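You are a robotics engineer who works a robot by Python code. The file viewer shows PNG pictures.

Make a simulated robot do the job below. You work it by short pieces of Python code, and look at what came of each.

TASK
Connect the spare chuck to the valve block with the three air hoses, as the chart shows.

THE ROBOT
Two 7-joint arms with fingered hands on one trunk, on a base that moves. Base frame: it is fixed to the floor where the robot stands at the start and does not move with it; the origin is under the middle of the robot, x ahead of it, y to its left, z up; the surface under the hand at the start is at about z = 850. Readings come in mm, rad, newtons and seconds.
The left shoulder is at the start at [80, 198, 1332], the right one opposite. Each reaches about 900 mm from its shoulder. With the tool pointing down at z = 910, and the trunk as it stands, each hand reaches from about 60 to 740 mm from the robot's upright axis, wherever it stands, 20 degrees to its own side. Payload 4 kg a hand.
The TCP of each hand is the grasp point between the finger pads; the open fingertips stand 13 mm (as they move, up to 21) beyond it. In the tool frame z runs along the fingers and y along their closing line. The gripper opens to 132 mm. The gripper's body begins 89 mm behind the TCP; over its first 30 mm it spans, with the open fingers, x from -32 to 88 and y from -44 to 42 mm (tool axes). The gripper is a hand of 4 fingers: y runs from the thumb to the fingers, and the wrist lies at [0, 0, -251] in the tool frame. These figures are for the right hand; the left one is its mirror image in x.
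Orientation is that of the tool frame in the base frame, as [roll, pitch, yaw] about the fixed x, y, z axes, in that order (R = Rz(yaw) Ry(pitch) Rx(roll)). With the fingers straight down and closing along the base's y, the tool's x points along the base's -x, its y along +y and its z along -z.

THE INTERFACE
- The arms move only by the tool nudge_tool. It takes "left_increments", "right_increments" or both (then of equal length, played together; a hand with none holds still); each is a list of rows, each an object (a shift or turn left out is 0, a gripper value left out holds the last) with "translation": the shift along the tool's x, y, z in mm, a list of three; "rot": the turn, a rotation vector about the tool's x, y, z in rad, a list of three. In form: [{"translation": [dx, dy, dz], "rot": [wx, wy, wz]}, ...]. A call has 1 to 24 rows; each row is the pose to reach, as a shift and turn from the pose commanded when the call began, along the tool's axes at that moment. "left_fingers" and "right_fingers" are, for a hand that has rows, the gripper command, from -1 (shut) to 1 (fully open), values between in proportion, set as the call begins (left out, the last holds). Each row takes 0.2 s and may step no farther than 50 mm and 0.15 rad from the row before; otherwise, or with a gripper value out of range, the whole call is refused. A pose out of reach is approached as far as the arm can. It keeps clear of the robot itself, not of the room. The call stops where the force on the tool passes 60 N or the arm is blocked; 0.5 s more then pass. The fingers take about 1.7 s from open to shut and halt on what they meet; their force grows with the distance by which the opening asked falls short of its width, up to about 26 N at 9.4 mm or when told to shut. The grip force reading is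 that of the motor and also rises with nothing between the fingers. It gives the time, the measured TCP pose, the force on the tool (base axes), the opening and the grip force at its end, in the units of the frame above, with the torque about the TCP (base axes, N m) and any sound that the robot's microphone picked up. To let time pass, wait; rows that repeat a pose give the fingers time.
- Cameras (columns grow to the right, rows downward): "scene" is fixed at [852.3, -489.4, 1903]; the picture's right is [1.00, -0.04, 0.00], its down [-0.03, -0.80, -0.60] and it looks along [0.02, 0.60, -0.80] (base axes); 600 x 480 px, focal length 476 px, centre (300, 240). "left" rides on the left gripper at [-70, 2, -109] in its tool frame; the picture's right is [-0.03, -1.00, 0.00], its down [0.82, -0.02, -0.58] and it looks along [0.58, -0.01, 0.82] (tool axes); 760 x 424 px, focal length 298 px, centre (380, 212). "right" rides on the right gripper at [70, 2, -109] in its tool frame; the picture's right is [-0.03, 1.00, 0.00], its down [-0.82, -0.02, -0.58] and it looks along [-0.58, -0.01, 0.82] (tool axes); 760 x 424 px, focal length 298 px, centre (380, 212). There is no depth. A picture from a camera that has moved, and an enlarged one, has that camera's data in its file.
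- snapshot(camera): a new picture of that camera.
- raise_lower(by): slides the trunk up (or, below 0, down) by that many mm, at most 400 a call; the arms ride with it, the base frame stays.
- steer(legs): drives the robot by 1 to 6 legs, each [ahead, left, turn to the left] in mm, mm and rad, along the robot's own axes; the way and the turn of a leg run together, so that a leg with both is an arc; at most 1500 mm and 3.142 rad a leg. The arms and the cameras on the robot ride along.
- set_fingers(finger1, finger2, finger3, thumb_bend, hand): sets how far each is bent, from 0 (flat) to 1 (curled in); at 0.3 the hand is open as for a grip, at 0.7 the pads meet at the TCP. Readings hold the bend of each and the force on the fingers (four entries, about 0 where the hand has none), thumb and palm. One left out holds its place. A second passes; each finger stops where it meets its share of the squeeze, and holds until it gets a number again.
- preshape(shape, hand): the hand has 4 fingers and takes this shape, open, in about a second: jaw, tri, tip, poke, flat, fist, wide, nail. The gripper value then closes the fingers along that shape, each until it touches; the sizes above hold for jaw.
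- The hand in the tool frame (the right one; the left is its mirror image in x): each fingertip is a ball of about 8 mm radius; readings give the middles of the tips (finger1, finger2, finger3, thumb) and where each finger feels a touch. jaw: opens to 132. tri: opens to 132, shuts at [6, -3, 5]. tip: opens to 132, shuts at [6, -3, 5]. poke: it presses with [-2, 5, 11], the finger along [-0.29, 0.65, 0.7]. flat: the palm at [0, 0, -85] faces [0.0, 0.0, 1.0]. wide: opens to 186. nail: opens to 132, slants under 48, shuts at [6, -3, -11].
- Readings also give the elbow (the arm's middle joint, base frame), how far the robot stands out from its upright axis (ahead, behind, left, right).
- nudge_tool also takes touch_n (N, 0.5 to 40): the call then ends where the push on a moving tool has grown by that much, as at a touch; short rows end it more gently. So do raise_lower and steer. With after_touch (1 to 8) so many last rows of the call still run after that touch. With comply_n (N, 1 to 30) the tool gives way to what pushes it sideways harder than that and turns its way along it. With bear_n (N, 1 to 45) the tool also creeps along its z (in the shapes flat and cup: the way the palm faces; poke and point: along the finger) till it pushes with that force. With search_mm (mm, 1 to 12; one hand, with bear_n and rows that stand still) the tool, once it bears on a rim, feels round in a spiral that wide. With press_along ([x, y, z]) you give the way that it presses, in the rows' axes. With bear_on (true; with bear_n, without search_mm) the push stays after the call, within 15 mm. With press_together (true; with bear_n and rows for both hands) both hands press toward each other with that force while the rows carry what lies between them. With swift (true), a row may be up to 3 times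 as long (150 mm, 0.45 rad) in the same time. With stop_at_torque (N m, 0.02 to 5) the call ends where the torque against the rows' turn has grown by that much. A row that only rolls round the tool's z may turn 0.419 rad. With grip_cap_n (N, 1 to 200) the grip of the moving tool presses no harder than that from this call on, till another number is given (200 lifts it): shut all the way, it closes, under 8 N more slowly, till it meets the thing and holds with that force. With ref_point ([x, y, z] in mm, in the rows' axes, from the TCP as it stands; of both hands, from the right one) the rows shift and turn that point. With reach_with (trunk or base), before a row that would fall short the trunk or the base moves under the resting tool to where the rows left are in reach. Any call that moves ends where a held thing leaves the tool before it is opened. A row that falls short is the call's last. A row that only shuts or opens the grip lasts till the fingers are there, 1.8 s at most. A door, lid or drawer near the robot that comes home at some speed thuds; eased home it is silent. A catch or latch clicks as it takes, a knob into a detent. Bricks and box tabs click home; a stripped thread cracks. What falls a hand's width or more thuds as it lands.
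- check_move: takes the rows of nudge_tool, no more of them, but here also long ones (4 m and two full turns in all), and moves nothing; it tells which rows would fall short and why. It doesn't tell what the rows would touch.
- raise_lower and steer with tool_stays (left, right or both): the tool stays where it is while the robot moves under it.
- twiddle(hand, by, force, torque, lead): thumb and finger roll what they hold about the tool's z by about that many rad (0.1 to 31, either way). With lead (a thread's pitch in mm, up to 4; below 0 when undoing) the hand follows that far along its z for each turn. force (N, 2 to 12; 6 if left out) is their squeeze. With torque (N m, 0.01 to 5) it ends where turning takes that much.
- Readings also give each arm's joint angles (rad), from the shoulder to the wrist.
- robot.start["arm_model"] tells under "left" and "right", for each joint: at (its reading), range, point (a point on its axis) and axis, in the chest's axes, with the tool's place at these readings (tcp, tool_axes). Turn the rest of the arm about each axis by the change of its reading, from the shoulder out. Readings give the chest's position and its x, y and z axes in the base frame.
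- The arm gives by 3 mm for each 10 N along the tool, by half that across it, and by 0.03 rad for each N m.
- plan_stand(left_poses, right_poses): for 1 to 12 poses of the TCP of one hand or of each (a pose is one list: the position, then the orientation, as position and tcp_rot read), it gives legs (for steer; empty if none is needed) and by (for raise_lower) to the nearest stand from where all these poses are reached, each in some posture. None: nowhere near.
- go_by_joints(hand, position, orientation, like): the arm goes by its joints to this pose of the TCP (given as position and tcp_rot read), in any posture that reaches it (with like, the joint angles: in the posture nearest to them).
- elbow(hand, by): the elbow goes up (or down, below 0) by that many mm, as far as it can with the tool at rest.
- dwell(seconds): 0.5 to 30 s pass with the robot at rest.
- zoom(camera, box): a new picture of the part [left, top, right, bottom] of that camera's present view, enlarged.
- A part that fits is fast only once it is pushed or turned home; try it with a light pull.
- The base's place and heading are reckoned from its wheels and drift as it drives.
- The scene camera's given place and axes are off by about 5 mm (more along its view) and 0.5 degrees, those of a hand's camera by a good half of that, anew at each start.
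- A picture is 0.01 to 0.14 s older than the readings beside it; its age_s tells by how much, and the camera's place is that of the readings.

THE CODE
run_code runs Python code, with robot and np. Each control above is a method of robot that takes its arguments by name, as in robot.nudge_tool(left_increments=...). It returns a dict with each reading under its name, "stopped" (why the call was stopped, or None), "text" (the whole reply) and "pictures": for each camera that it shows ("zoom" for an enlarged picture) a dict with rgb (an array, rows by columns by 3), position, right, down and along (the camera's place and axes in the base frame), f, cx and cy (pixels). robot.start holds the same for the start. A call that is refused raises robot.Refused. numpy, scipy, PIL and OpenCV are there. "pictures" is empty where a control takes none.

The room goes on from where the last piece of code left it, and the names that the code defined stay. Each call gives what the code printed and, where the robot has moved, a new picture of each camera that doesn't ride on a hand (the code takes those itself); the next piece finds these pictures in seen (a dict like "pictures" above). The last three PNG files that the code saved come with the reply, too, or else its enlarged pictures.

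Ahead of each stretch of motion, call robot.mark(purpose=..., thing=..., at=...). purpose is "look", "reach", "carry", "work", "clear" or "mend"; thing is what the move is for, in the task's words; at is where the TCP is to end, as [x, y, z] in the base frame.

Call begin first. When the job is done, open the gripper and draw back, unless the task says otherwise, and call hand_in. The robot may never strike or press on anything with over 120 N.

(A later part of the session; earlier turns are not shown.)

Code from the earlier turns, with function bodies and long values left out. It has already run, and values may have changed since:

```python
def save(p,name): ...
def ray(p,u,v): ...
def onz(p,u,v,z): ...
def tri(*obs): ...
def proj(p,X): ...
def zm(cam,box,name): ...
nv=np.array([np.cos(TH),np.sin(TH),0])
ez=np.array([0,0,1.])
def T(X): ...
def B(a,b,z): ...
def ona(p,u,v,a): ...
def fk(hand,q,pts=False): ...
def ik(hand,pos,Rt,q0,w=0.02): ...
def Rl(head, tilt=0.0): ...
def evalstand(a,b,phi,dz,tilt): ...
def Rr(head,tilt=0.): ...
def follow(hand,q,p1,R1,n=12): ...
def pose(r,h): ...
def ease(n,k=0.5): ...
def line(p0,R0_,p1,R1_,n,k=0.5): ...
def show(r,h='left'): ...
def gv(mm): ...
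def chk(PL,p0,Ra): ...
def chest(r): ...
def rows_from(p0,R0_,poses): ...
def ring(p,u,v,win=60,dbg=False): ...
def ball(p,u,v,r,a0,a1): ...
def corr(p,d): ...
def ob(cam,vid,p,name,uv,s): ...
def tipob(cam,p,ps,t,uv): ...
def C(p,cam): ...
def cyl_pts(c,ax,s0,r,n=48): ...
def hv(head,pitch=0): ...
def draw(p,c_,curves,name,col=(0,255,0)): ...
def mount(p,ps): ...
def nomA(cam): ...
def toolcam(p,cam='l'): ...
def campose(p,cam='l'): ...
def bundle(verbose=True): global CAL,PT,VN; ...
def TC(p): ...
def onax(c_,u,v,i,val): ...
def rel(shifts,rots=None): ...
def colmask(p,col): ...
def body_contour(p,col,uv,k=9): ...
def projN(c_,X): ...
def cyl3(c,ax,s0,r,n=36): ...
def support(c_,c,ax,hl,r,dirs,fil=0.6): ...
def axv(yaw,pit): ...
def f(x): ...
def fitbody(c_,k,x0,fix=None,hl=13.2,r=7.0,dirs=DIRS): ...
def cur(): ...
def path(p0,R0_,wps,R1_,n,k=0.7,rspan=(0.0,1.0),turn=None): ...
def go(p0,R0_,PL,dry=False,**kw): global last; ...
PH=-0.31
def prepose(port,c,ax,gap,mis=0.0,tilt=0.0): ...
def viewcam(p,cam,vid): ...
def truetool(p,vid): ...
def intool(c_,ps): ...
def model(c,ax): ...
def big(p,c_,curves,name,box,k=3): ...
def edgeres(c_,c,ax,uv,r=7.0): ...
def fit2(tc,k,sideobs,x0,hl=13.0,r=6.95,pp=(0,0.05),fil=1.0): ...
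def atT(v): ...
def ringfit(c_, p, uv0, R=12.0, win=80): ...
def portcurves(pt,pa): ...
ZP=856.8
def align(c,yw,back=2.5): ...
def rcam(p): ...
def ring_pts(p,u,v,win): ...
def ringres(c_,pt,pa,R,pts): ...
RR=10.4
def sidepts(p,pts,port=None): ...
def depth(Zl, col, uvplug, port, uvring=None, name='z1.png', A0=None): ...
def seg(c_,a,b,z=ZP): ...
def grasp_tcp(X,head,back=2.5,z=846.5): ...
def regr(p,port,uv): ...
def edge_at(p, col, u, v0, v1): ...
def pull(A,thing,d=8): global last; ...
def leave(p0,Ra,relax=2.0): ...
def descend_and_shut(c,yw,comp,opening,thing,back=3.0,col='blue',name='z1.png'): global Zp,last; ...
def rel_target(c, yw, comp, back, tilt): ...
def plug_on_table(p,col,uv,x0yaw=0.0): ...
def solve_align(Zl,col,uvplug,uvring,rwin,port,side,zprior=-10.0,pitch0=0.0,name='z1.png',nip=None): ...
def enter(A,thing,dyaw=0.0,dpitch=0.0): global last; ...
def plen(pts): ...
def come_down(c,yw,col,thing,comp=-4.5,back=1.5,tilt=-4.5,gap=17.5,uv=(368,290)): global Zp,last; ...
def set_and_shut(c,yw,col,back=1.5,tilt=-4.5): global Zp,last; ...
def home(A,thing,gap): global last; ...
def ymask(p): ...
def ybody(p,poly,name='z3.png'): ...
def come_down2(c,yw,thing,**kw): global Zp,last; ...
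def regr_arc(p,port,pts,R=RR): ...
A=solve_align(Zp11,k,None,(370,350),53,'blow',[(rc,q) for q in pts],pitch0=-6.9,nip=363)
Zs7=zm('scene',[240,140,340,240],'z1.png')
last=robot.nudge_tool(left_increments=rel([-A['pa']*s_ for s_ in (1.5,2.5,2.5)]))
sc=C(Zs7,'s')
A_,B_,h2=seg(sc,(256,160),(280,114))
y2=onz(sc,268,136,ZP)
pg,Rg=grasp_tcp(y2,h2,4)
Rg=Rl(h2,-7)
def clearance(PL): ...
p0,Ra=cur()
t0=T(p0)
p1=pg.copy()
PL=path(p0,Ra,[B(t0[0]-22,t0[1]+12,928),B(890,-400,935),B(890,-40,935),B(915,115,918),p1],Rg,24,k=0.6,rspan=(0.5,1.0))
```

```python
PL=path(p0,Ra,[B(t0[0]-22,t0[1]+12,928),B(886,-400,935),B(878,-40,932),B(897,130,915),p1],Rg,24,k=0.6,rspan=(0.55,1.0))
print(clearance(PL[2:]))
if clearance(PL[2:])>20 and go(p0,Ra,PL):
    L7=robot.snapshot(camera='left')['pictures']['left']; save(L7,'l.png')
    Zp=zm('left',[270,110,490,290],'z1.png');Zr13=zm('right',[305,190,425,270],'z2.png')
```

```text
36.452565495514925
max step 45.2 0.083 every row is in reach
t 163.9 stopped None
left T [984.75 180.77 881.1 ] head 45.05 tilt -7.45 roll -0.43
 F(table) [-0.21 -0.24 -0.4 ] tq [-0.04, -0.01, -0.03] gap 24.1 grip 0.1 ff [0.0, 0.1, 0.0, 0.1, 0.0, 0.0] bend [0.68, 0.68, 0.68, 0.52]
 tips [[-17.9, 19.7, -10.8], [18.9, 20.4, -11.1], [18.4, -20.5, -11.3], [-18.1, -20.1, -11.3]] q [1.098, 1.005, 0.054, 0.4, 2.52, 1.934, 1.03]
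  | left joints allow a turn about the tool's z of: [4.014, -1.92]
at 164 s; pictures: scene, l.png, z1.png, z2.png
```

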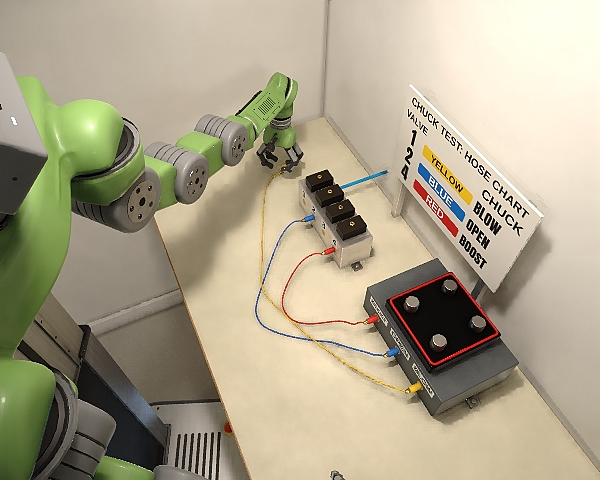

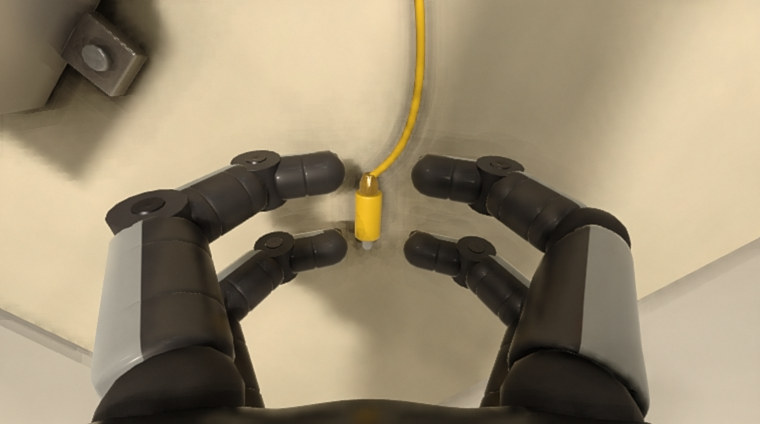

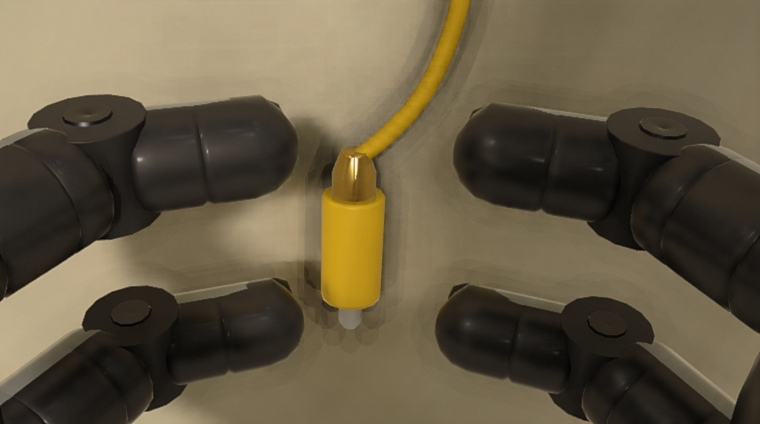

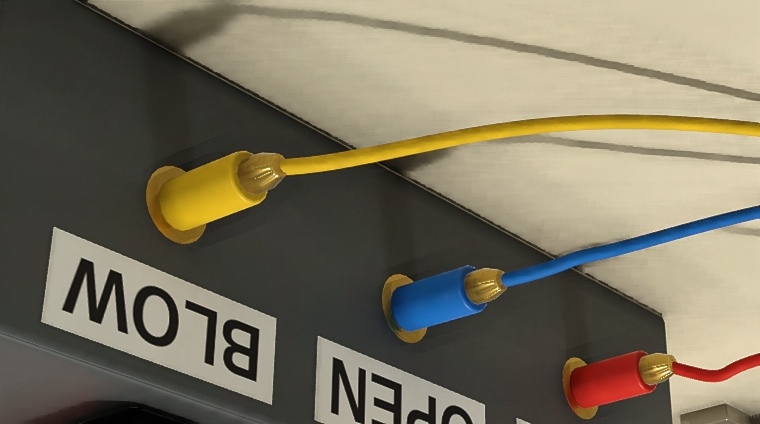

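```python
k=ybody(Zp,[(312,184),(395,184),(395,312),(312,312)])
c,yw=plug_on_table(Zp,k,None)
come_down2(c,yw,'yellow air hose, second plug',comp=-1.0)
```

```text
plug in tool [22.31  4.23 21.07] yaw 0.88 hl,r [13.42  6.59] res 0.46 z 880.1 881.1
move [ 0.29  4.29 31.61] [-0.45  0.45 -0.12]
every row is in reach
t 165.9 stopped None
left T [982.64 172.32 859.5 ] head 45.46 tilt -6.53 roll 0.43
 F(table) [ 0.47 -0.42 -0.7 ] tq [0.0, 0.02, 0.04] gap 16.3 grip 0.1 ff [0.0, 0.2, 0.1, 0.0, 0.0, 0.0] bend [0.71, 0.7, 0.71, 0.54]
 tips [[-18.2, 16.8, -11.3], [18.4, 17.5, -9.9], [18.2, -15.5, -10.5], [-18.5, -17.0, -11.3]] q [1.093, 0.955, 0.049, 0.44, 2.557, 1.887, 1.063]
  | left joints allow a turn about the tool's z of: [4.014, -1.92]
at 166 s; pictures: scene, z3.png, z2.png
```

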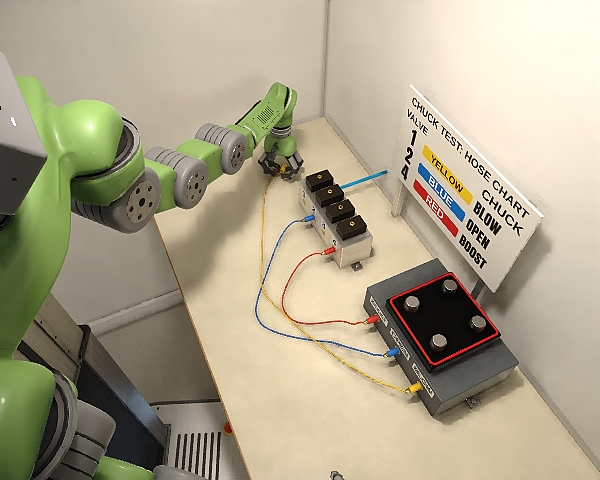

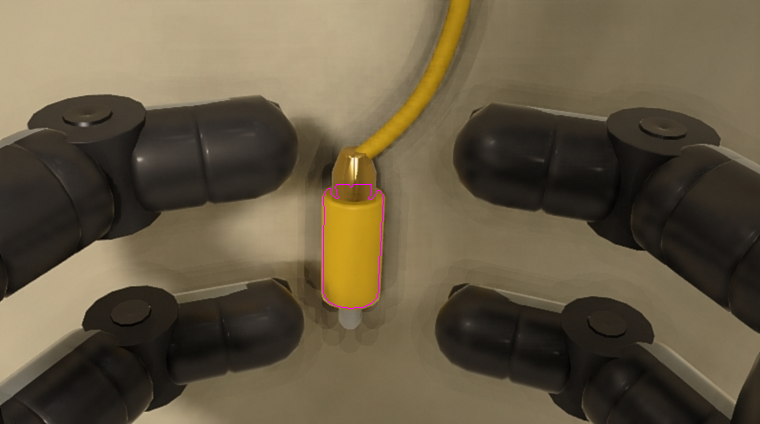

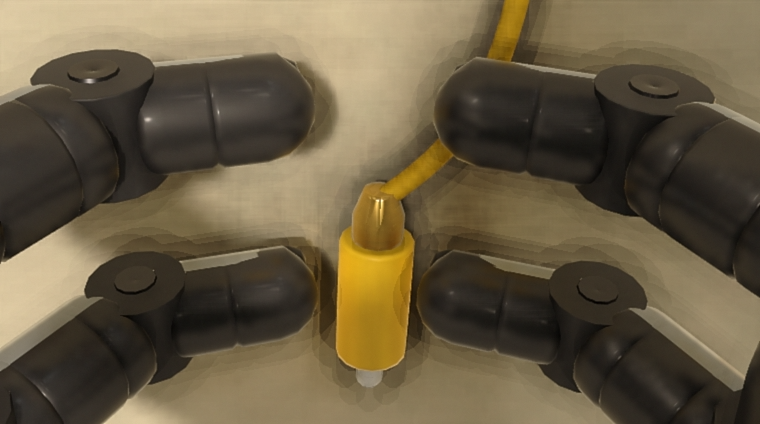

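```python
k=ybody(Zp,[(328,224),(424,224),(424,374),(328,374)])
c,yw=plug_on_table(Zp,k,None)
set_and_shut(c,yw,None,back=4.0)
```

```text
plug in tool [26.61 -1.   -0.99] yaw 1.72 hl,r [13.54  6.71] res 0.8 z 858.2 859.5
move [ 3.39 -1.04 -0.4 ] 9.871839189080756
t 168.2 stopped stopped in row 9 (left hand): the force on the tool changed by as much as was asked; the commanded pose now lies on the row's line, as far along as the tool got
left T [987.57 176.19 849.1 ] head 45.51 tilt -6.3 roll 0.38
 F(table) [-0.36 -1.59  3.5 ] tq [0.05, -0.02, 0.05] gap 17.3 grip 0.0 ff [0.0, 1.4, 1.3, 0.0, 0.0, 0.1] bend [0.71, 0.71, 0.71, 0.55]
 tips [[-18.2, 16.8, -11.3], [18.6, 15.6, -11.4], [17.5, -17.2, -10.9], [-18.5, -17.0, -11.3]] q [1.093, 1.183, -0.199, 0.326, 2.642, 1.702, 1.147]
  | left_touch: [-, [23.0, 10.4, -2.6], [22.9, -11.1, -4.5], -]
  | left joints allow a turn about the tool's z of: [4.014, -1.745]
  | stopped in row 9 (left hand): the force on the tool changed by as much as was asked; the commanded pose now lies on the row's line, as far along as the tool got
t 170.1 stopped None
left T [986.95 176.02 849.1 ] head 45.57 tilt -6.59 roll 0.38
 F(table) [-0.28  0.88  2.2 ] tq [-0.03, -0.02, 0.02] gap 0.3 grip 8.7 ff [0.0, 4.7, 4.0, 0.0, 0.0, 0.1] bend [0.75, 0.72, 0.73, 0.62]
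 tips [[-18.0, 5.0, -9.2], [18.7, 12.5, -11.6], [17.6, -13.0, -11.1], [-18.6, -6.7, -10.5]] q [1.093, 1.185, -0.201, 0.325, 2.641, 1.705, 1.145]
  | left_mean force: [-0.7, 0.87, 2.9]
  | left_touch: [-, [17.6, 7.4, -10.5], [18.6, -7.3, -9.9], -]
  | right_mean force: [-0.11, 0.2, 0.33]
  | left joints allow a turn about the tool's z of: [4.189, -1.745]
at 170 s; pictures: scene, z3.png, z2.png, z1.png
```

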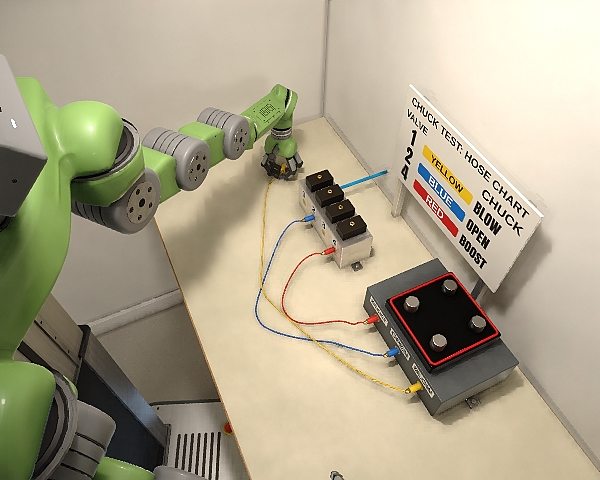

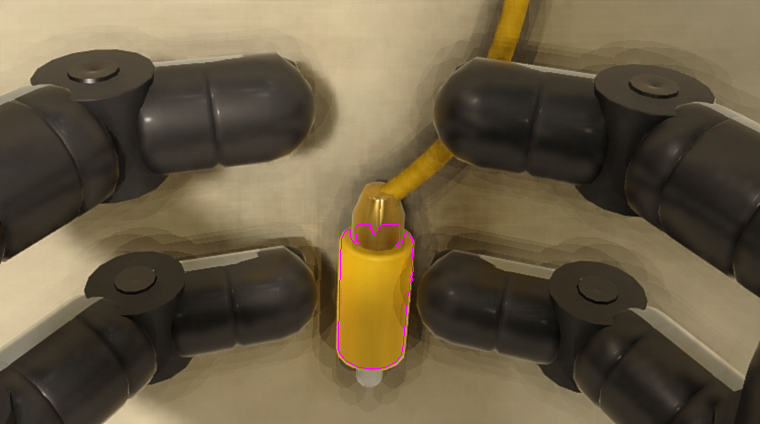

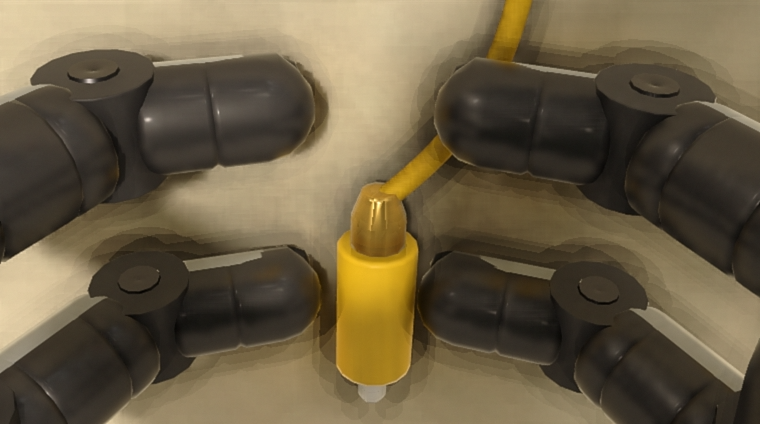

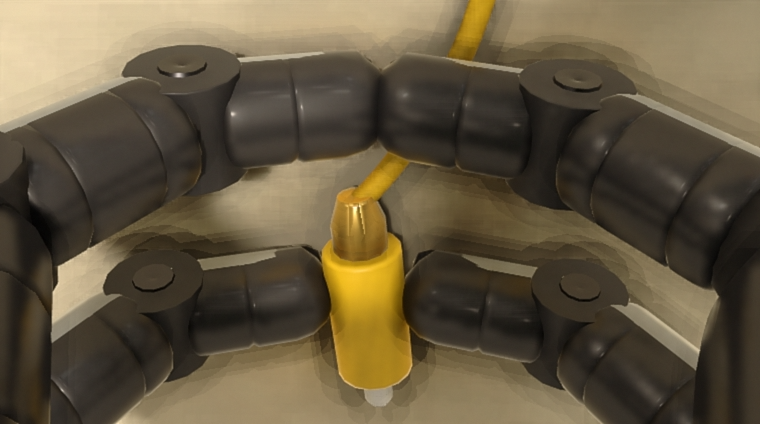

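```python
k=ybody(Zp,[(315,232),(420,232),(420,392),(315,392)])
c,yw=plug_on_table(Zp,k,None)
c_in=c.copy();ax_in=axv(np.radians(-5.0),np.radians(-6.5))
p1,R1_=prepose('v1',c_in,ax_in,14,mis=2.0,tilt=-4.5);print(T(p1))
p0,Ra=cur();t0=T(p0)
PL=[(p0+ez*8-nv*1,Ra),(p0+ez*18-nv*4,Ra)]+path(p0+ez*18-nv*4,Ra,[B(945,160,890),B(900,95,903),B(897,30,895),p1],R1_,16,k=0.8,rspan=(0.0,0.7))
print([T(p).round() for p,_ in PL],clearance(PL[:-3]))
robot.mark(purpose='carry',thing='yellow air hose to valve port 1',at=[float(x) for x in p1])
if clearance(PL[:-3])>20 and go(p0,Ra,PL,grip_cap_n=18):
    L7=robot.snapshot(camera='left')['pictures']['left']; save(L7,'l.png')
    Zp11=zm('left',[310,198,450,342],'z1.png');Zr11=zm('right',[450,272,530,322],'z2.png')
```

```text
plug in tool [ 21.12   0.08 -10.53] yaw -6.82 hl,r [13.38  6.72] res 1.25 z 848.4 849.1
[925.56  11.5  884.72]
[array([986., 176., 857.]), array([983., 176., 867.]), array([979., 176., 870.]), array([972., 174., 874.]), array([962., 170., 881.]), array([951., 164., 887.]), array([938., 154., 893.]), array([925., 141., 897.]), array([913., 126., 900.]), array([903., 108., 902.]), array([899.,  88., 903.]), array([898.,  69., 901.]), array([897.,  50., 899.]), array([897.,  34., 896.]), array([903.,  21., 892.]), array([913.,  16., 888.]), array([921.,  13., 886.]), array([926.,  12., 885.])] 30.307791872363858
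max step 20.3 0.086 every row is in reach
t 175.2 stopped None
left T [924.5    9.55 883.8 ] head -3.3 tilt -4.58 roll 0.09
 F(table) [-0.49  0.64  0.  ] tq [-0.03, 0.01, 0.03] gap 0.2 grip 17.9 ff [0.0, 14.6, 14.5, 0.0, 0.1, 0.0] bend [0.76, 0.73, 0.73, 0.83]
 tips [[-18.1, 4.2, -10.3], [17.7, 12.6, -12.6], [17.9, -12.7, -11.8], [-18.1, -6.4, -10.1]] q [0.855, 0.052, 0.668, 1.187, 2.032, 2.604, -0.03]
  | left_touch: [-, [18.4, 7.5, -10.7], [19.1, -6.1, -11.2], -]
  | left joints allow a turn about the tool's z of: [3.316, -3.142]
at 175 s; pictures: scene, l.png, z1.png, z2.png
```

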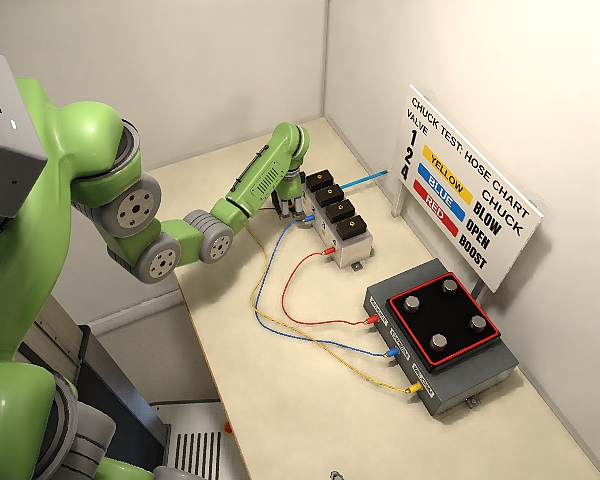

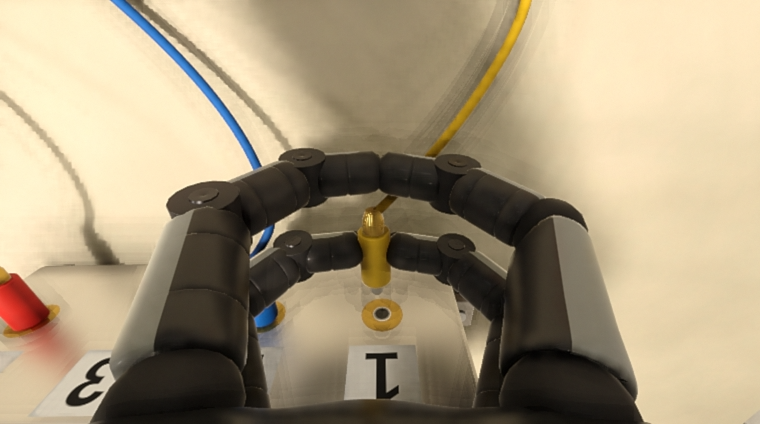

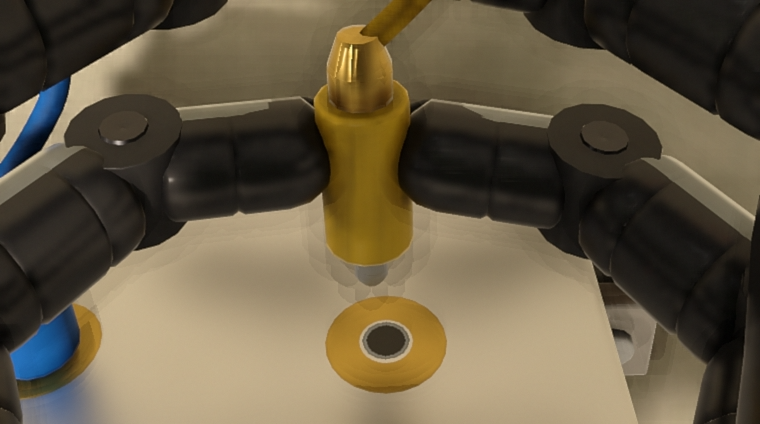

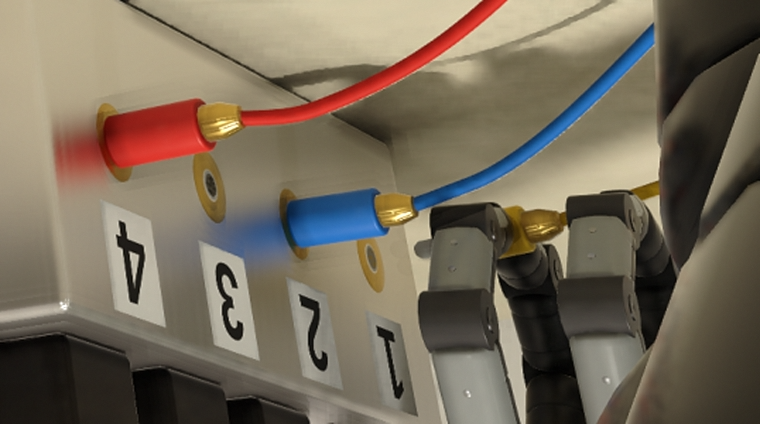

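```python
uv=ring(Zr11,210,186,45,True);rc=regr(Zr11,'v3',uv)
pts=[edge_at(Zr11,'yellow',u,217,197) for u in (510,516)]+[edge_at(Zr11,'yellow',u,245,267) for u in (506,516,526)];print(pts)
k=ybody(Zp11,[(305,80),(420,80),(420,268),(305,268)])
A=solve_align(Zp11,k,None,(386,343),53,'v1',[(rc,q) for q in pts],pitch0=-6.5,nip=371.5)
big(Zr11,intool(rc,A['ps']),model(A['c'],A['ax'])+[cyl3(A['pt'],A['pa'],0,RR),[A['pt'],A['pt']-A['pa']*60]],'z2.png',[340,170,590,310],3)
```

```text
209.2 185.3 27.3 73.4
side view shift [ 0.45 -2.46]
[(510.5, 206.7657450076805), (516.5, 205.71884498480244), (506.5, 257.446158008658), (516.5, 255.2799352750809), (526.5, 253.20436255823805)]
plug [ 22.57   0.19 -10.42] yaw,pitch [-3.9  -7.96] tool corr [-0.56  0.23  0.72] side res [0.13 0.04 0.05 0.05 0.06]
gap 13.69 off [-0.04 -2.01  0.83] port axis yaw,pitch [-3.03 -4.58]
at 175 s; pictures: z3.png, z1.png, z2.png
```

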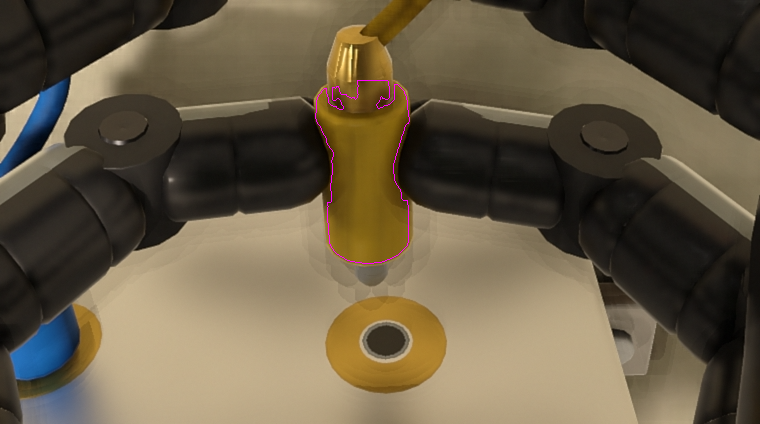

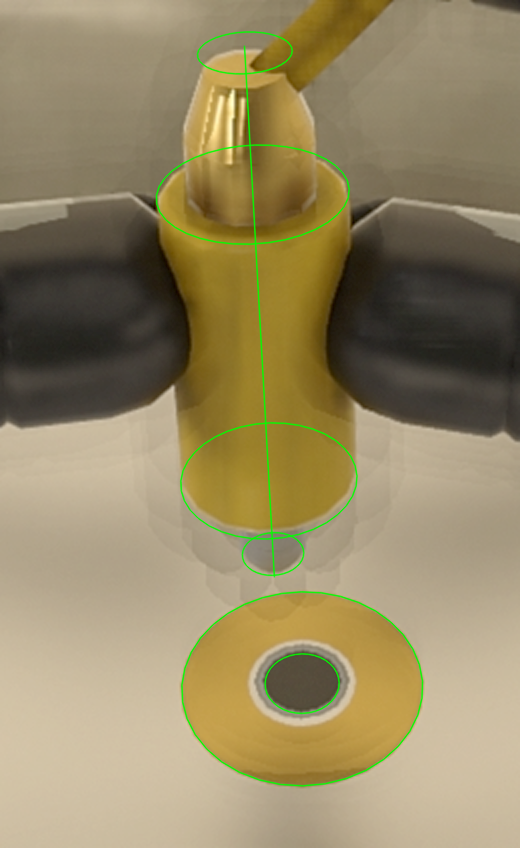

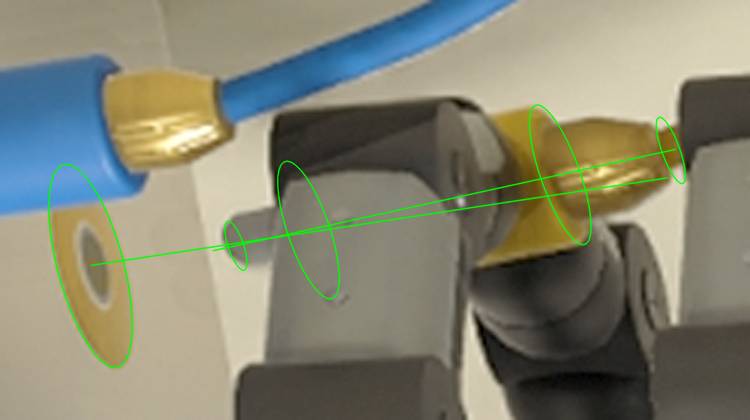

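```python
A['off'][2]=0.35
enter(A,'yellow air hose into valve port 1')
Zp12=zm('left',[310,198,450,342],'z3.png');Zr13=zm('right',[450,272,530,322],'z2.png')
```

```text
t 177.8 stopped stopped in row 10 (left hand): the force on the tool changed by as much as was asked; the commanded pose now lies on the row's line, as far along as the tool got
left T [943.56  10.62 883.1 ] head -3.42 tilt -4.53 roll 0.03
 F(table) [-0.12  0.49  0.4 ] tq [0.02, -0.01, 0.03] gap 0.2 grip 17.8 ff [0.0, 14.7, 14.6, 0.1, 0.0, 0.0] bend [0.76, 0.73, 0.73, 0.83]
 tips [[-18.1, 4.2, -10.3], [17.7, 12.6, -12.6], [17.9, -12.7, -11.8], [-18.1, -6.4, -10.1]] q [0.841, 0.134, 0.607, 1.148, 2.068, 2.562, 0.019]
  | left_touch: [-, [18.1, 6.9, -12.2], [19.2, -6.3, -11.4], -]
  | left joints allow a turn about the tool's z of: [3.316, -3.142]
  | stopped in row 10 (left hand): the force on the tool changed by as much as was asked; the commanded pose now lies on the row's line, as far along as the tool got
at 178 s; pictures: scene, z3.png, z2.png
```

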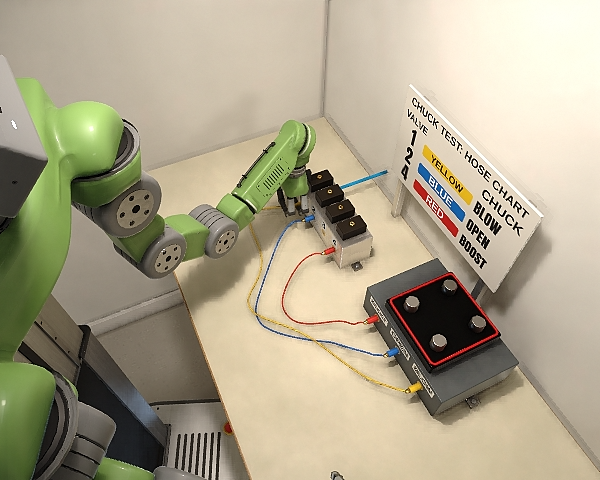

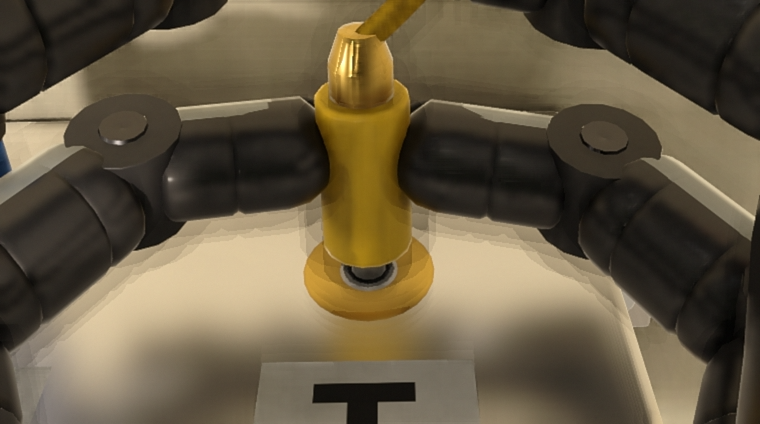

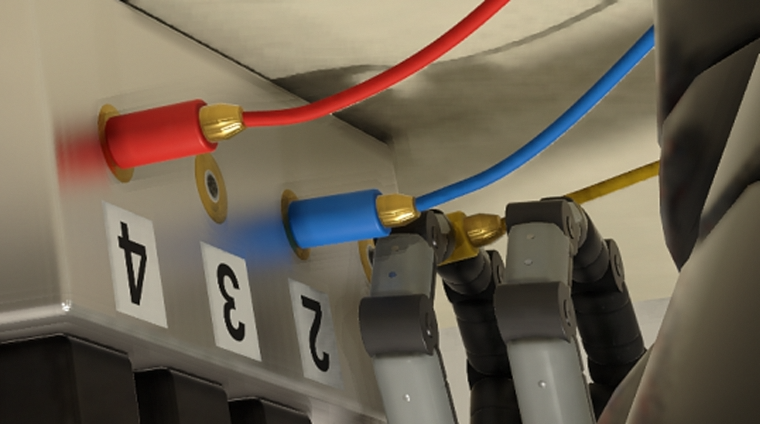

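```python
pa=A['pa'];n=12;D=14.5
last=robot.nudge_tool(left_increments=rel([pa*D*(i+1)/n for i in range(n)]),touch_n=24,grip_cap_n=24);show(last)
if 'snap' in last['text']:
    F=-T(last['left_wrist_force'])[0];pull(A,'yellow air hose in valve port 1',d=float(np.clip(F*0.40+4.6,6,14.5)))
Zp12=zm('left',[310,198,450,342],'z3.png');Zr13=zm('right',[450,272,530,322],'z2.png')
```

```text
t 180.8 stopped stopped in row 12 (left hand): the force on the tool changed by as much as was asked; the commanded pose now lies on the row's line, as far along as the tool got
left T [946.9  11.8 881.8] head -3.3 tilt -4.24 roll 0.03
 F(table) [-9.64  0.87  1.8 ] tq [0.05, -0.13, 0.03] gap 0.2 grip 23.8 ff [0.1, 21.3, 21.4, 0.0, 0.0, 0.1] bend [0.76, 0.73, 0.74, 0.83]
 tips [[-18.1, 4.2, -10.3], [17.7, 12.6, -12.6], [16.8, -11.1, -12.1], [-18.1, -6.4, -10.1]] q [0.84, 0.154, 0.583, 1.145, 2.087, 2.539, 0.042]
  | left_touch: [-, [17.5, 7.8, -11.7], [18.9, -6.7, -12.2], -]
  | left joints allow a turn about the tool's z of: [3.316, -3.142]
  | stopped in row 12 (left hand): the force on the tool changed by as much as was asked; the commanded pose now lies on the row's line, as far along as the tool got
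at 181 s; pictures: scene, z3.png, z2.png
```

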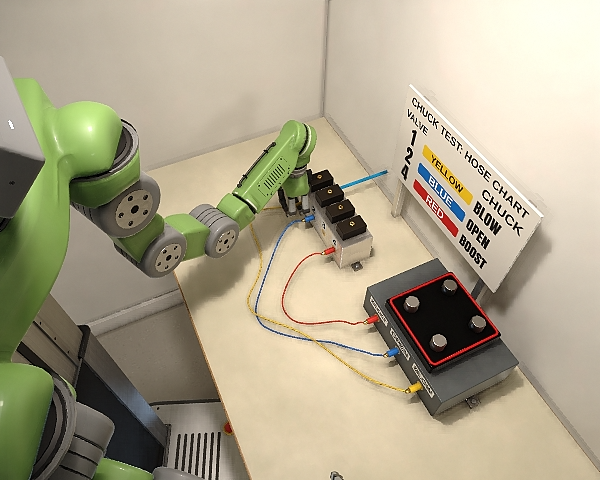

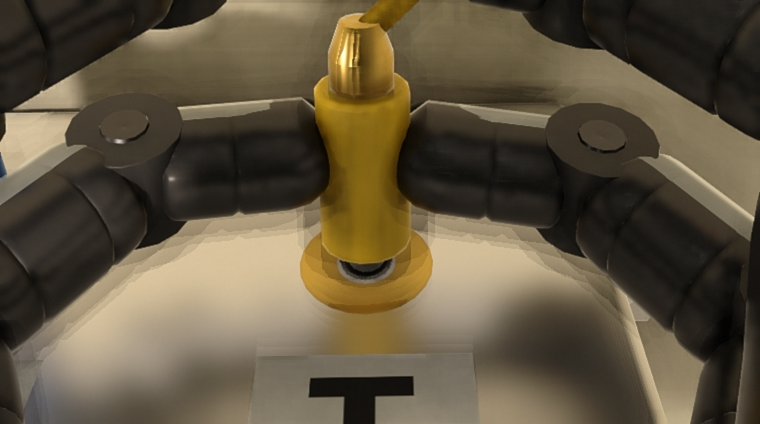

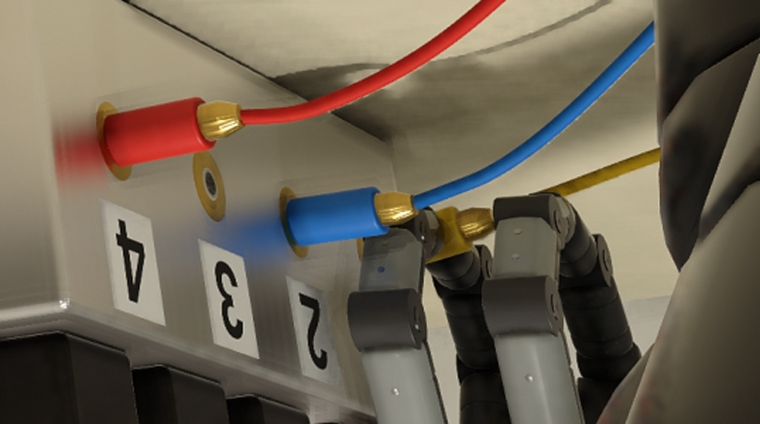

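```python
uv=ring(Zr13,210,186,45,True);rc=regr(Zr13,'v3',uv)
Zr15=zm('right',[485,290,520,312],'z3.png');rc15=rcam(Zr15);sh_=np.array([rc['cx']-Zr13['cx'],rc['cy']-Zr13['cy']])*Zr15['f']/Zr13['f'];rc15['cx']+=sh_[0];rc15['cy']+=sh_[1]
def wmodel(port,gap,pitch):
    ax=hv(PH,pitch);c=PT[port]-ax*(13+gap);return [cyl3(c,ax,-13,6.9),cyl3(c,ax,13,6.9),cyl3(c,ax,-24,3.0),[c-ax*30,PT[port]]]
big(Zr15,rc15,wmodel('v1',5.5,0)+wmodel('v2',0,0)[:3],'z1.png',[150,60,650,380],2)
big(Zr15,rc15,wmodel('v1',5.5,6),'z2.png',[150,60,650,380],2)
```

```text
208.8 183.7 27.3 74.1
side view shift [ 0.05 -4.06]
at 181 s; pictures: z3.png, z1.png, z2.png
```

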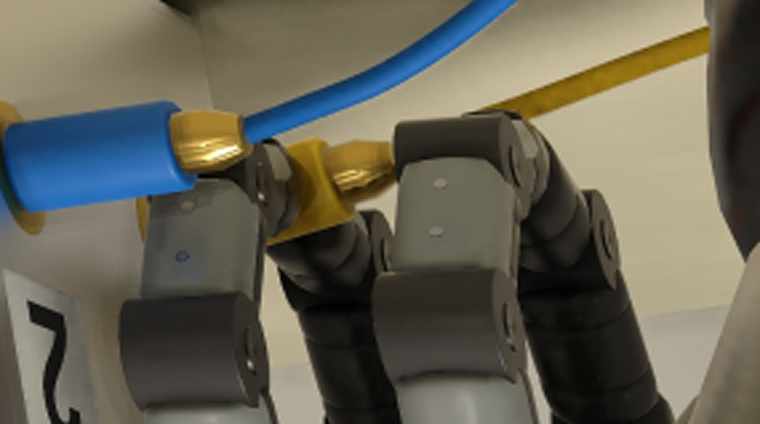

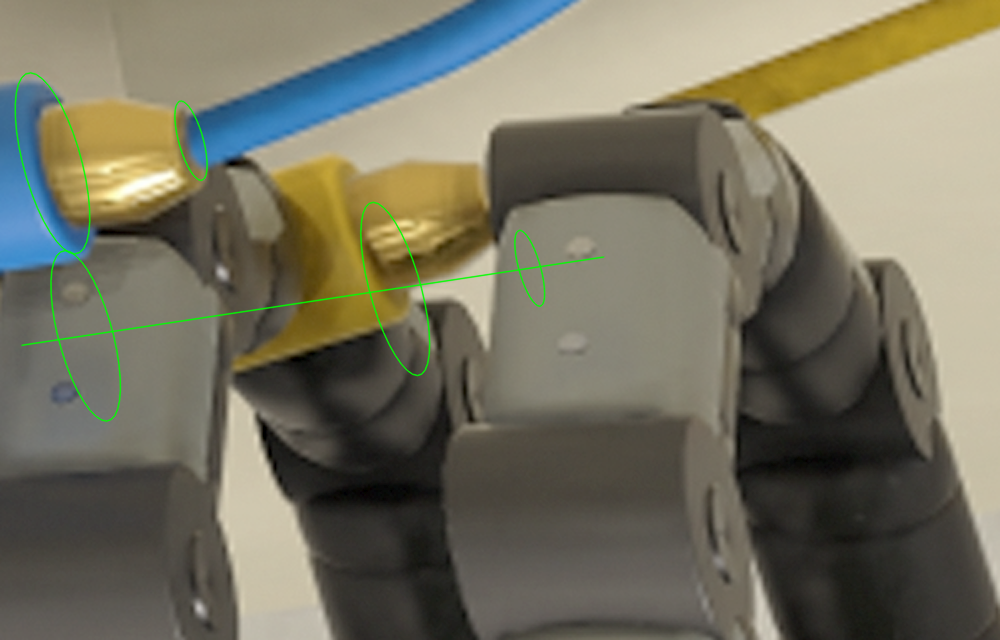

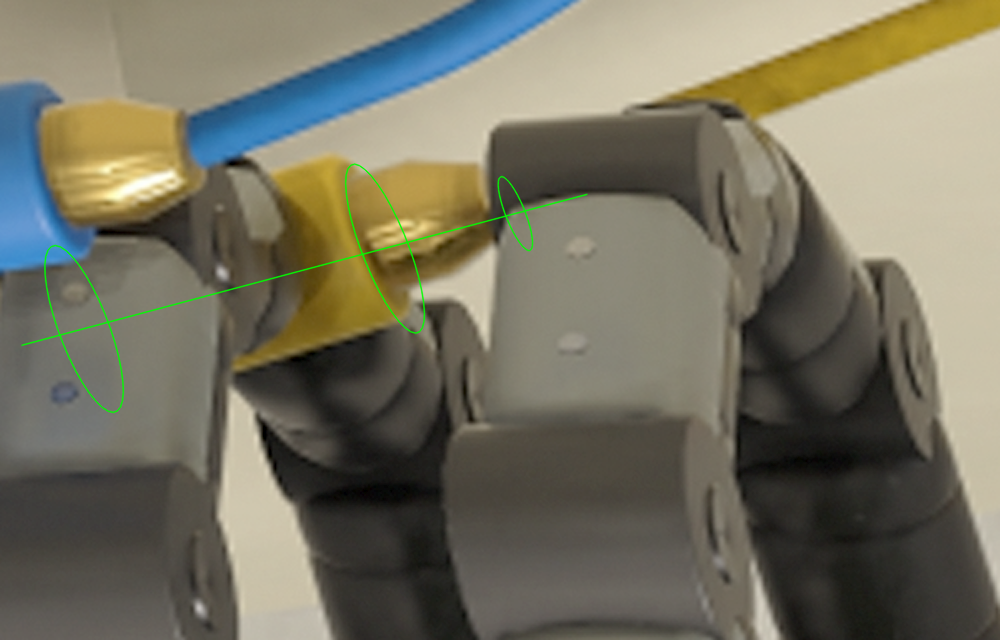

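```python
upv=pose(last,'left')[1].T@ez
robot.mark(purpose='mend',thing='yellow air hose in valve port 1',at=atT(-pa*1+upv*3))
last=robot.nudge_tool(left_increments=rel([-pa*1.5+upv*0.5,-pa*2.5+upv*1.8,-pa*2.5+upv*3.2,-pa*2.5+upv*3.2]),grip_cap_n=9);show(last)
def sideview(gap,pitch):
    global Zr13,Zr15,rc15
    Zr13=zm('right',[450,272,530,322],'z2.png');uv=ring(Zr13,210,186,45,True);rc=regr(Zr13,'v3',uv)
    Zr15=zm('right',[485,290,520,312],'z3.png');rc15=rcam(Zr15);sh_=np.array([rc['cx']-Zr13['cx'],rc['cy']-Zr13['cy']])*Zr15['f']/Zr13['f'];rc15['cx']+=sh_[0];rc15['cy']+=sh_[1]
    big(Zr15,rc15,wmodel('v1',gap,pitch),'z1.png',[150,60,650,380],2)
sideview(5,0);Zp12=zm('left',[310,198,450,342],'z3.png')
```

```text
t 182.1 stopped None
left T [944.8   11.72 884.9 ] head -3.3 tilt -4.7 roll 0.09
 F(table) [-4.62  0.9  -1.  ] tq [0.02, -0.01, 0.01] gap 0.2 grip 9.2 ff [0.0, 8.3, 8.7, 0.0, 0.1, 0.0] bend [0.76, 0.73, 0.73, 0.83]
 tips [[-18.7, 3.8, -8.5], [17.8, 11.4, -10.3], [18.2, -12.0, -10.8], [-18.1, -6.4, -10.1]] q [0.838, 0.15, 0.602, 1.136, 2.068, 2.562, 0.023]
  | left_touch: [-, [18.0, 6.9, -10.7], [19.0, -6.7, -10.0], -]
  | left joints allow a turn about the tool's z of: [3.316, -3.142]
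208.1 184.5 27.3 73.3
side view shift [-0.7  -3.28]
at 182 s; pictures: scene, z2.png, z1.png, z3.png
```

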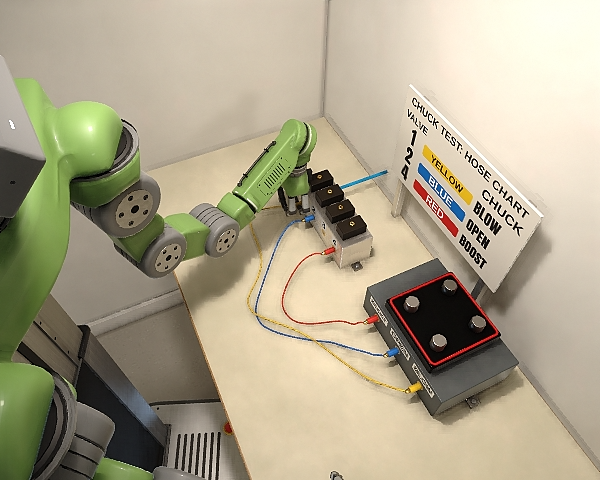

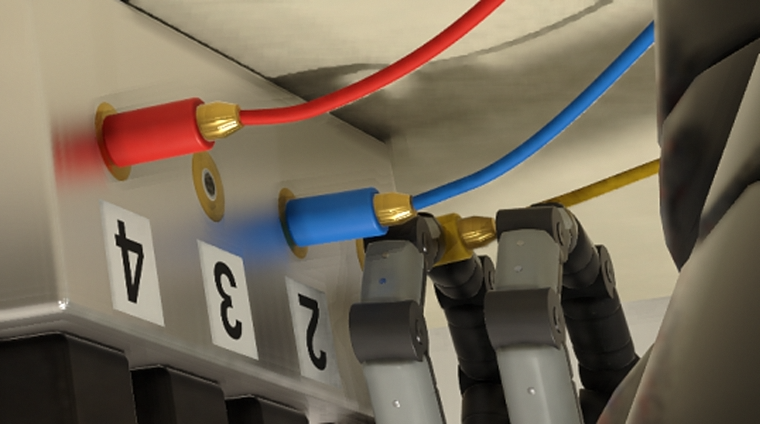

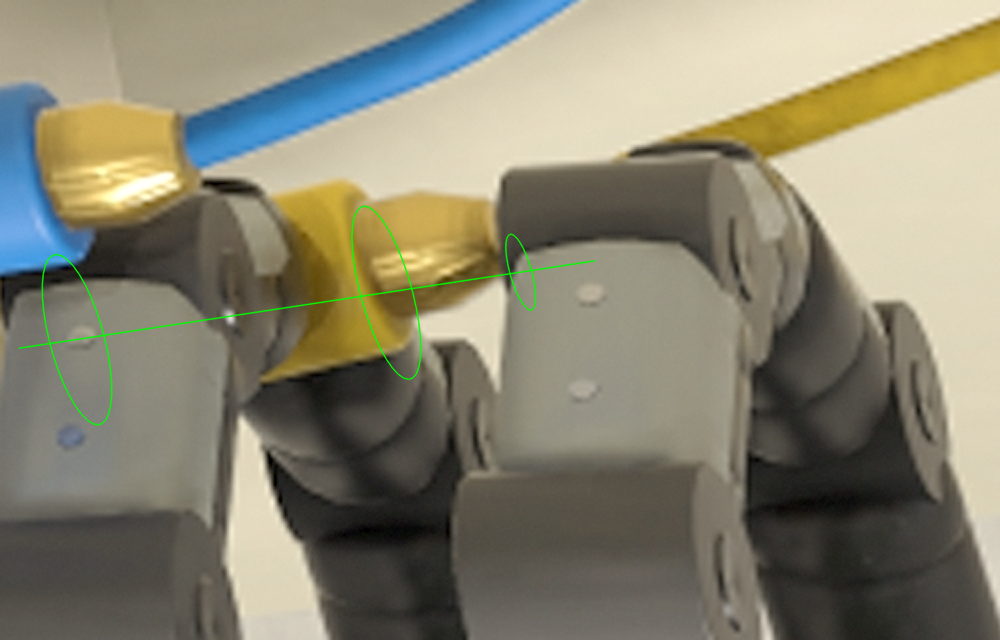

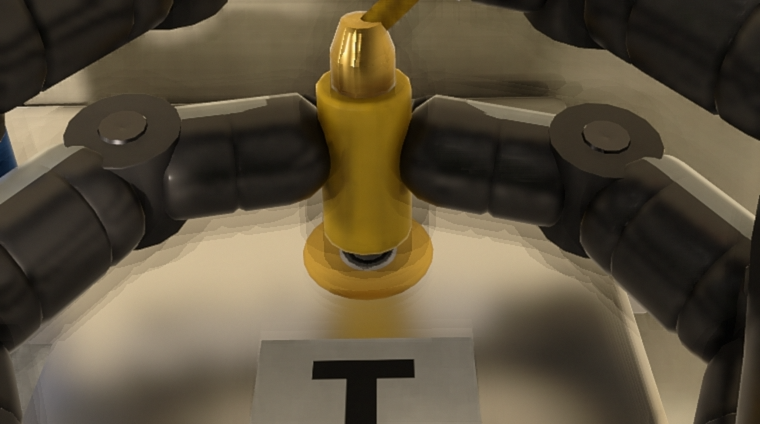

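```python
last=robot.nudge_tool(left_increments=rel([upv*1.0,upv*2.0,upv*2.0]));show(last)
sideview(5,0);Zp12=zm('left',[310,198,450,342],'z3.png')
```

```text
t 182.9 stopped None
left T [946.31  13.46 888.4 ] head -3.36 tilt -4.76 roll 0.09
 F(table) [-6.04  0.63 -0.7 ] tq [-0.02, 0.0, 0.02] gap 0.2 grip 8.8 ff [0.0, 7.2, 7.5, 0.0, 0.1, 0.0] bend [0.76, 0.72, 0.73, 0.83]
 tips [[-18.7, 3.8, -8.5], [18.4, 12.2, -11.1], [18.2, -12.0, -10.8], [-18.1, -6.4, -10.1]] q [0.838, 0.148, 0.614, 1.131, 2.056, 2.576, 0.012]
  | left_touch: [-, [17.7, 7.2, -10.0], [18.6, -7.3, -10.6], -]
  | left joints allow a turn about the tool's z of: [3.316, -3.142]
207.8 185.0 27.2 73.1
side view shift [-0.95 -2.85]
at 183 s; pictures: scene, z2.png, z1.png, z3.png
```

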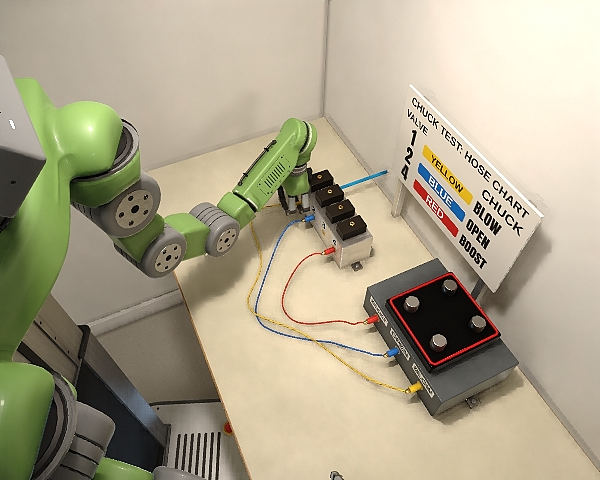

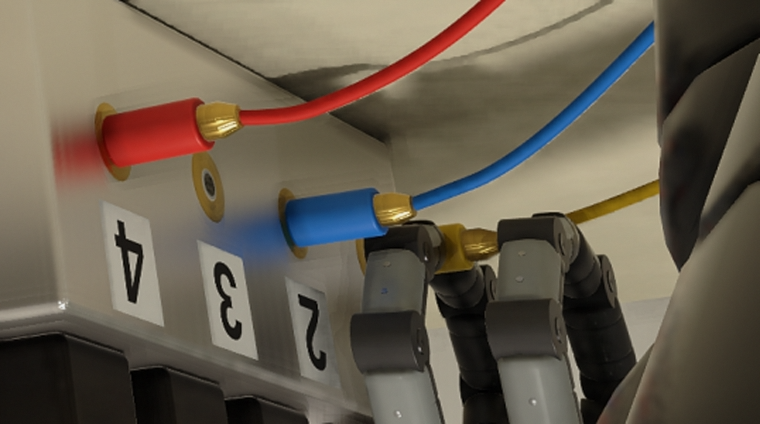

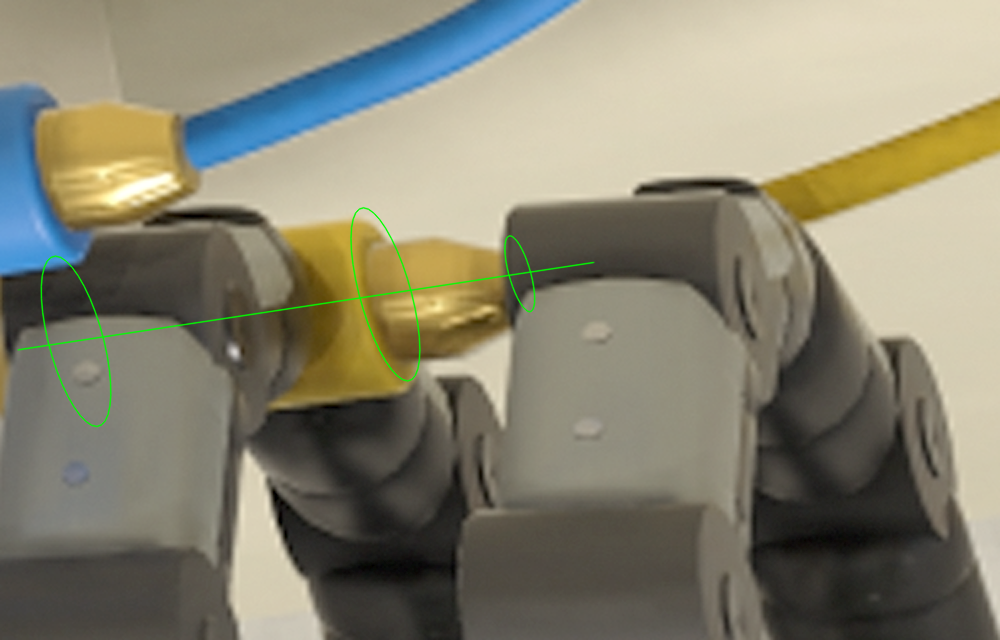

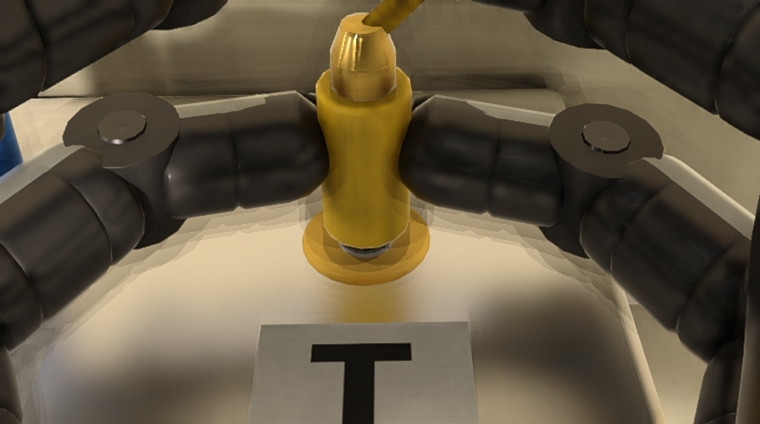

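```python
robot.mark(purpose='work',thing='yellow air hose into valve port 1',at=atT(pa*5))
n=11;D=11.5
last=robot.nudge_tool(left_increments=rel([pa*D*(i+1)/n-upv*1.3*min(1,(i+1)/2) for i in range(n)]),touch_n=24,grip_cap_n=24);show(last)
if 'snap' in last['text']:
    F=-T(last['left_wrist_force'])[0];pull(A,'yellow air hose in valve port 1',d=float(np.clip(F*0.40+4.0,6,14.5)))
sideview(0,0);Zp12=zm('left',[310,198,450,342],'z3.png')
```

```text
t 185.4 stopped None
left T [950.92  12.03 885.4 ] head -3.13 tilt -4.53 roll 0.15
 F(table) [-15.52   1.11  -1.  ] tq [0.06, -0.14, 0.05] gap 0.2 grip 24.3 ff [0.0, 20.2, 20.4, 0.0, 0.1, 0.0] bend [0.76, 0.73, 0.74, 0.83]
 tips [[-18.1, 5.2, -10.2], [17.3, 12.0, -11.7], [18.3, -11.2, -12.1], [-18.1, -6.4, -10.1]] q [0.833, 0.183, 0.578, 1.119, 2.08, 2.546, 0.045]
  | left_touch: [-, [18.7, 7.2, -11.2], [19.1, -6.0, -10.8], -]
  | left joints allow a turn about the tool's z of: [3.316, -3.142]
  | heard: snap
t 186.2 stopped None
left T [949.88  12.15 887.4 ] head -3.47 tilt -4.47 roll 0.15
 F(table) [ 4.65 -0.58 -3.4 ] tq [-0.01, 0.1, -0.01] gap 0.2 grip 24.0 ff [0.1, 20.2, 18.8, 0.0, 0.0, 0.0] bend [0.76, 0.73, 0.74, 0.83]
 tips [[-18.1, 5.2, -10.2], [17.3, 12.0, -11.7], [18.3, -11.2, -12.1], [-18.1, -6.4, -10.1]] q [0.838, 0.155, 0.606, 1.131, 2.065, 2.569, 0.017]
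  | left_touch: [-, [18.1, 6.8, -11.1], [19.4, -5.6, -11.0], -]
  | left joints allow a turn about the tool's z of: [3.316, -3.142]
214.1 186.9 27.0 74.4
side view shift [ 5.3  -0.88]
at 186 s; pictures: scene, z2.png, z1.png, z3.png
```

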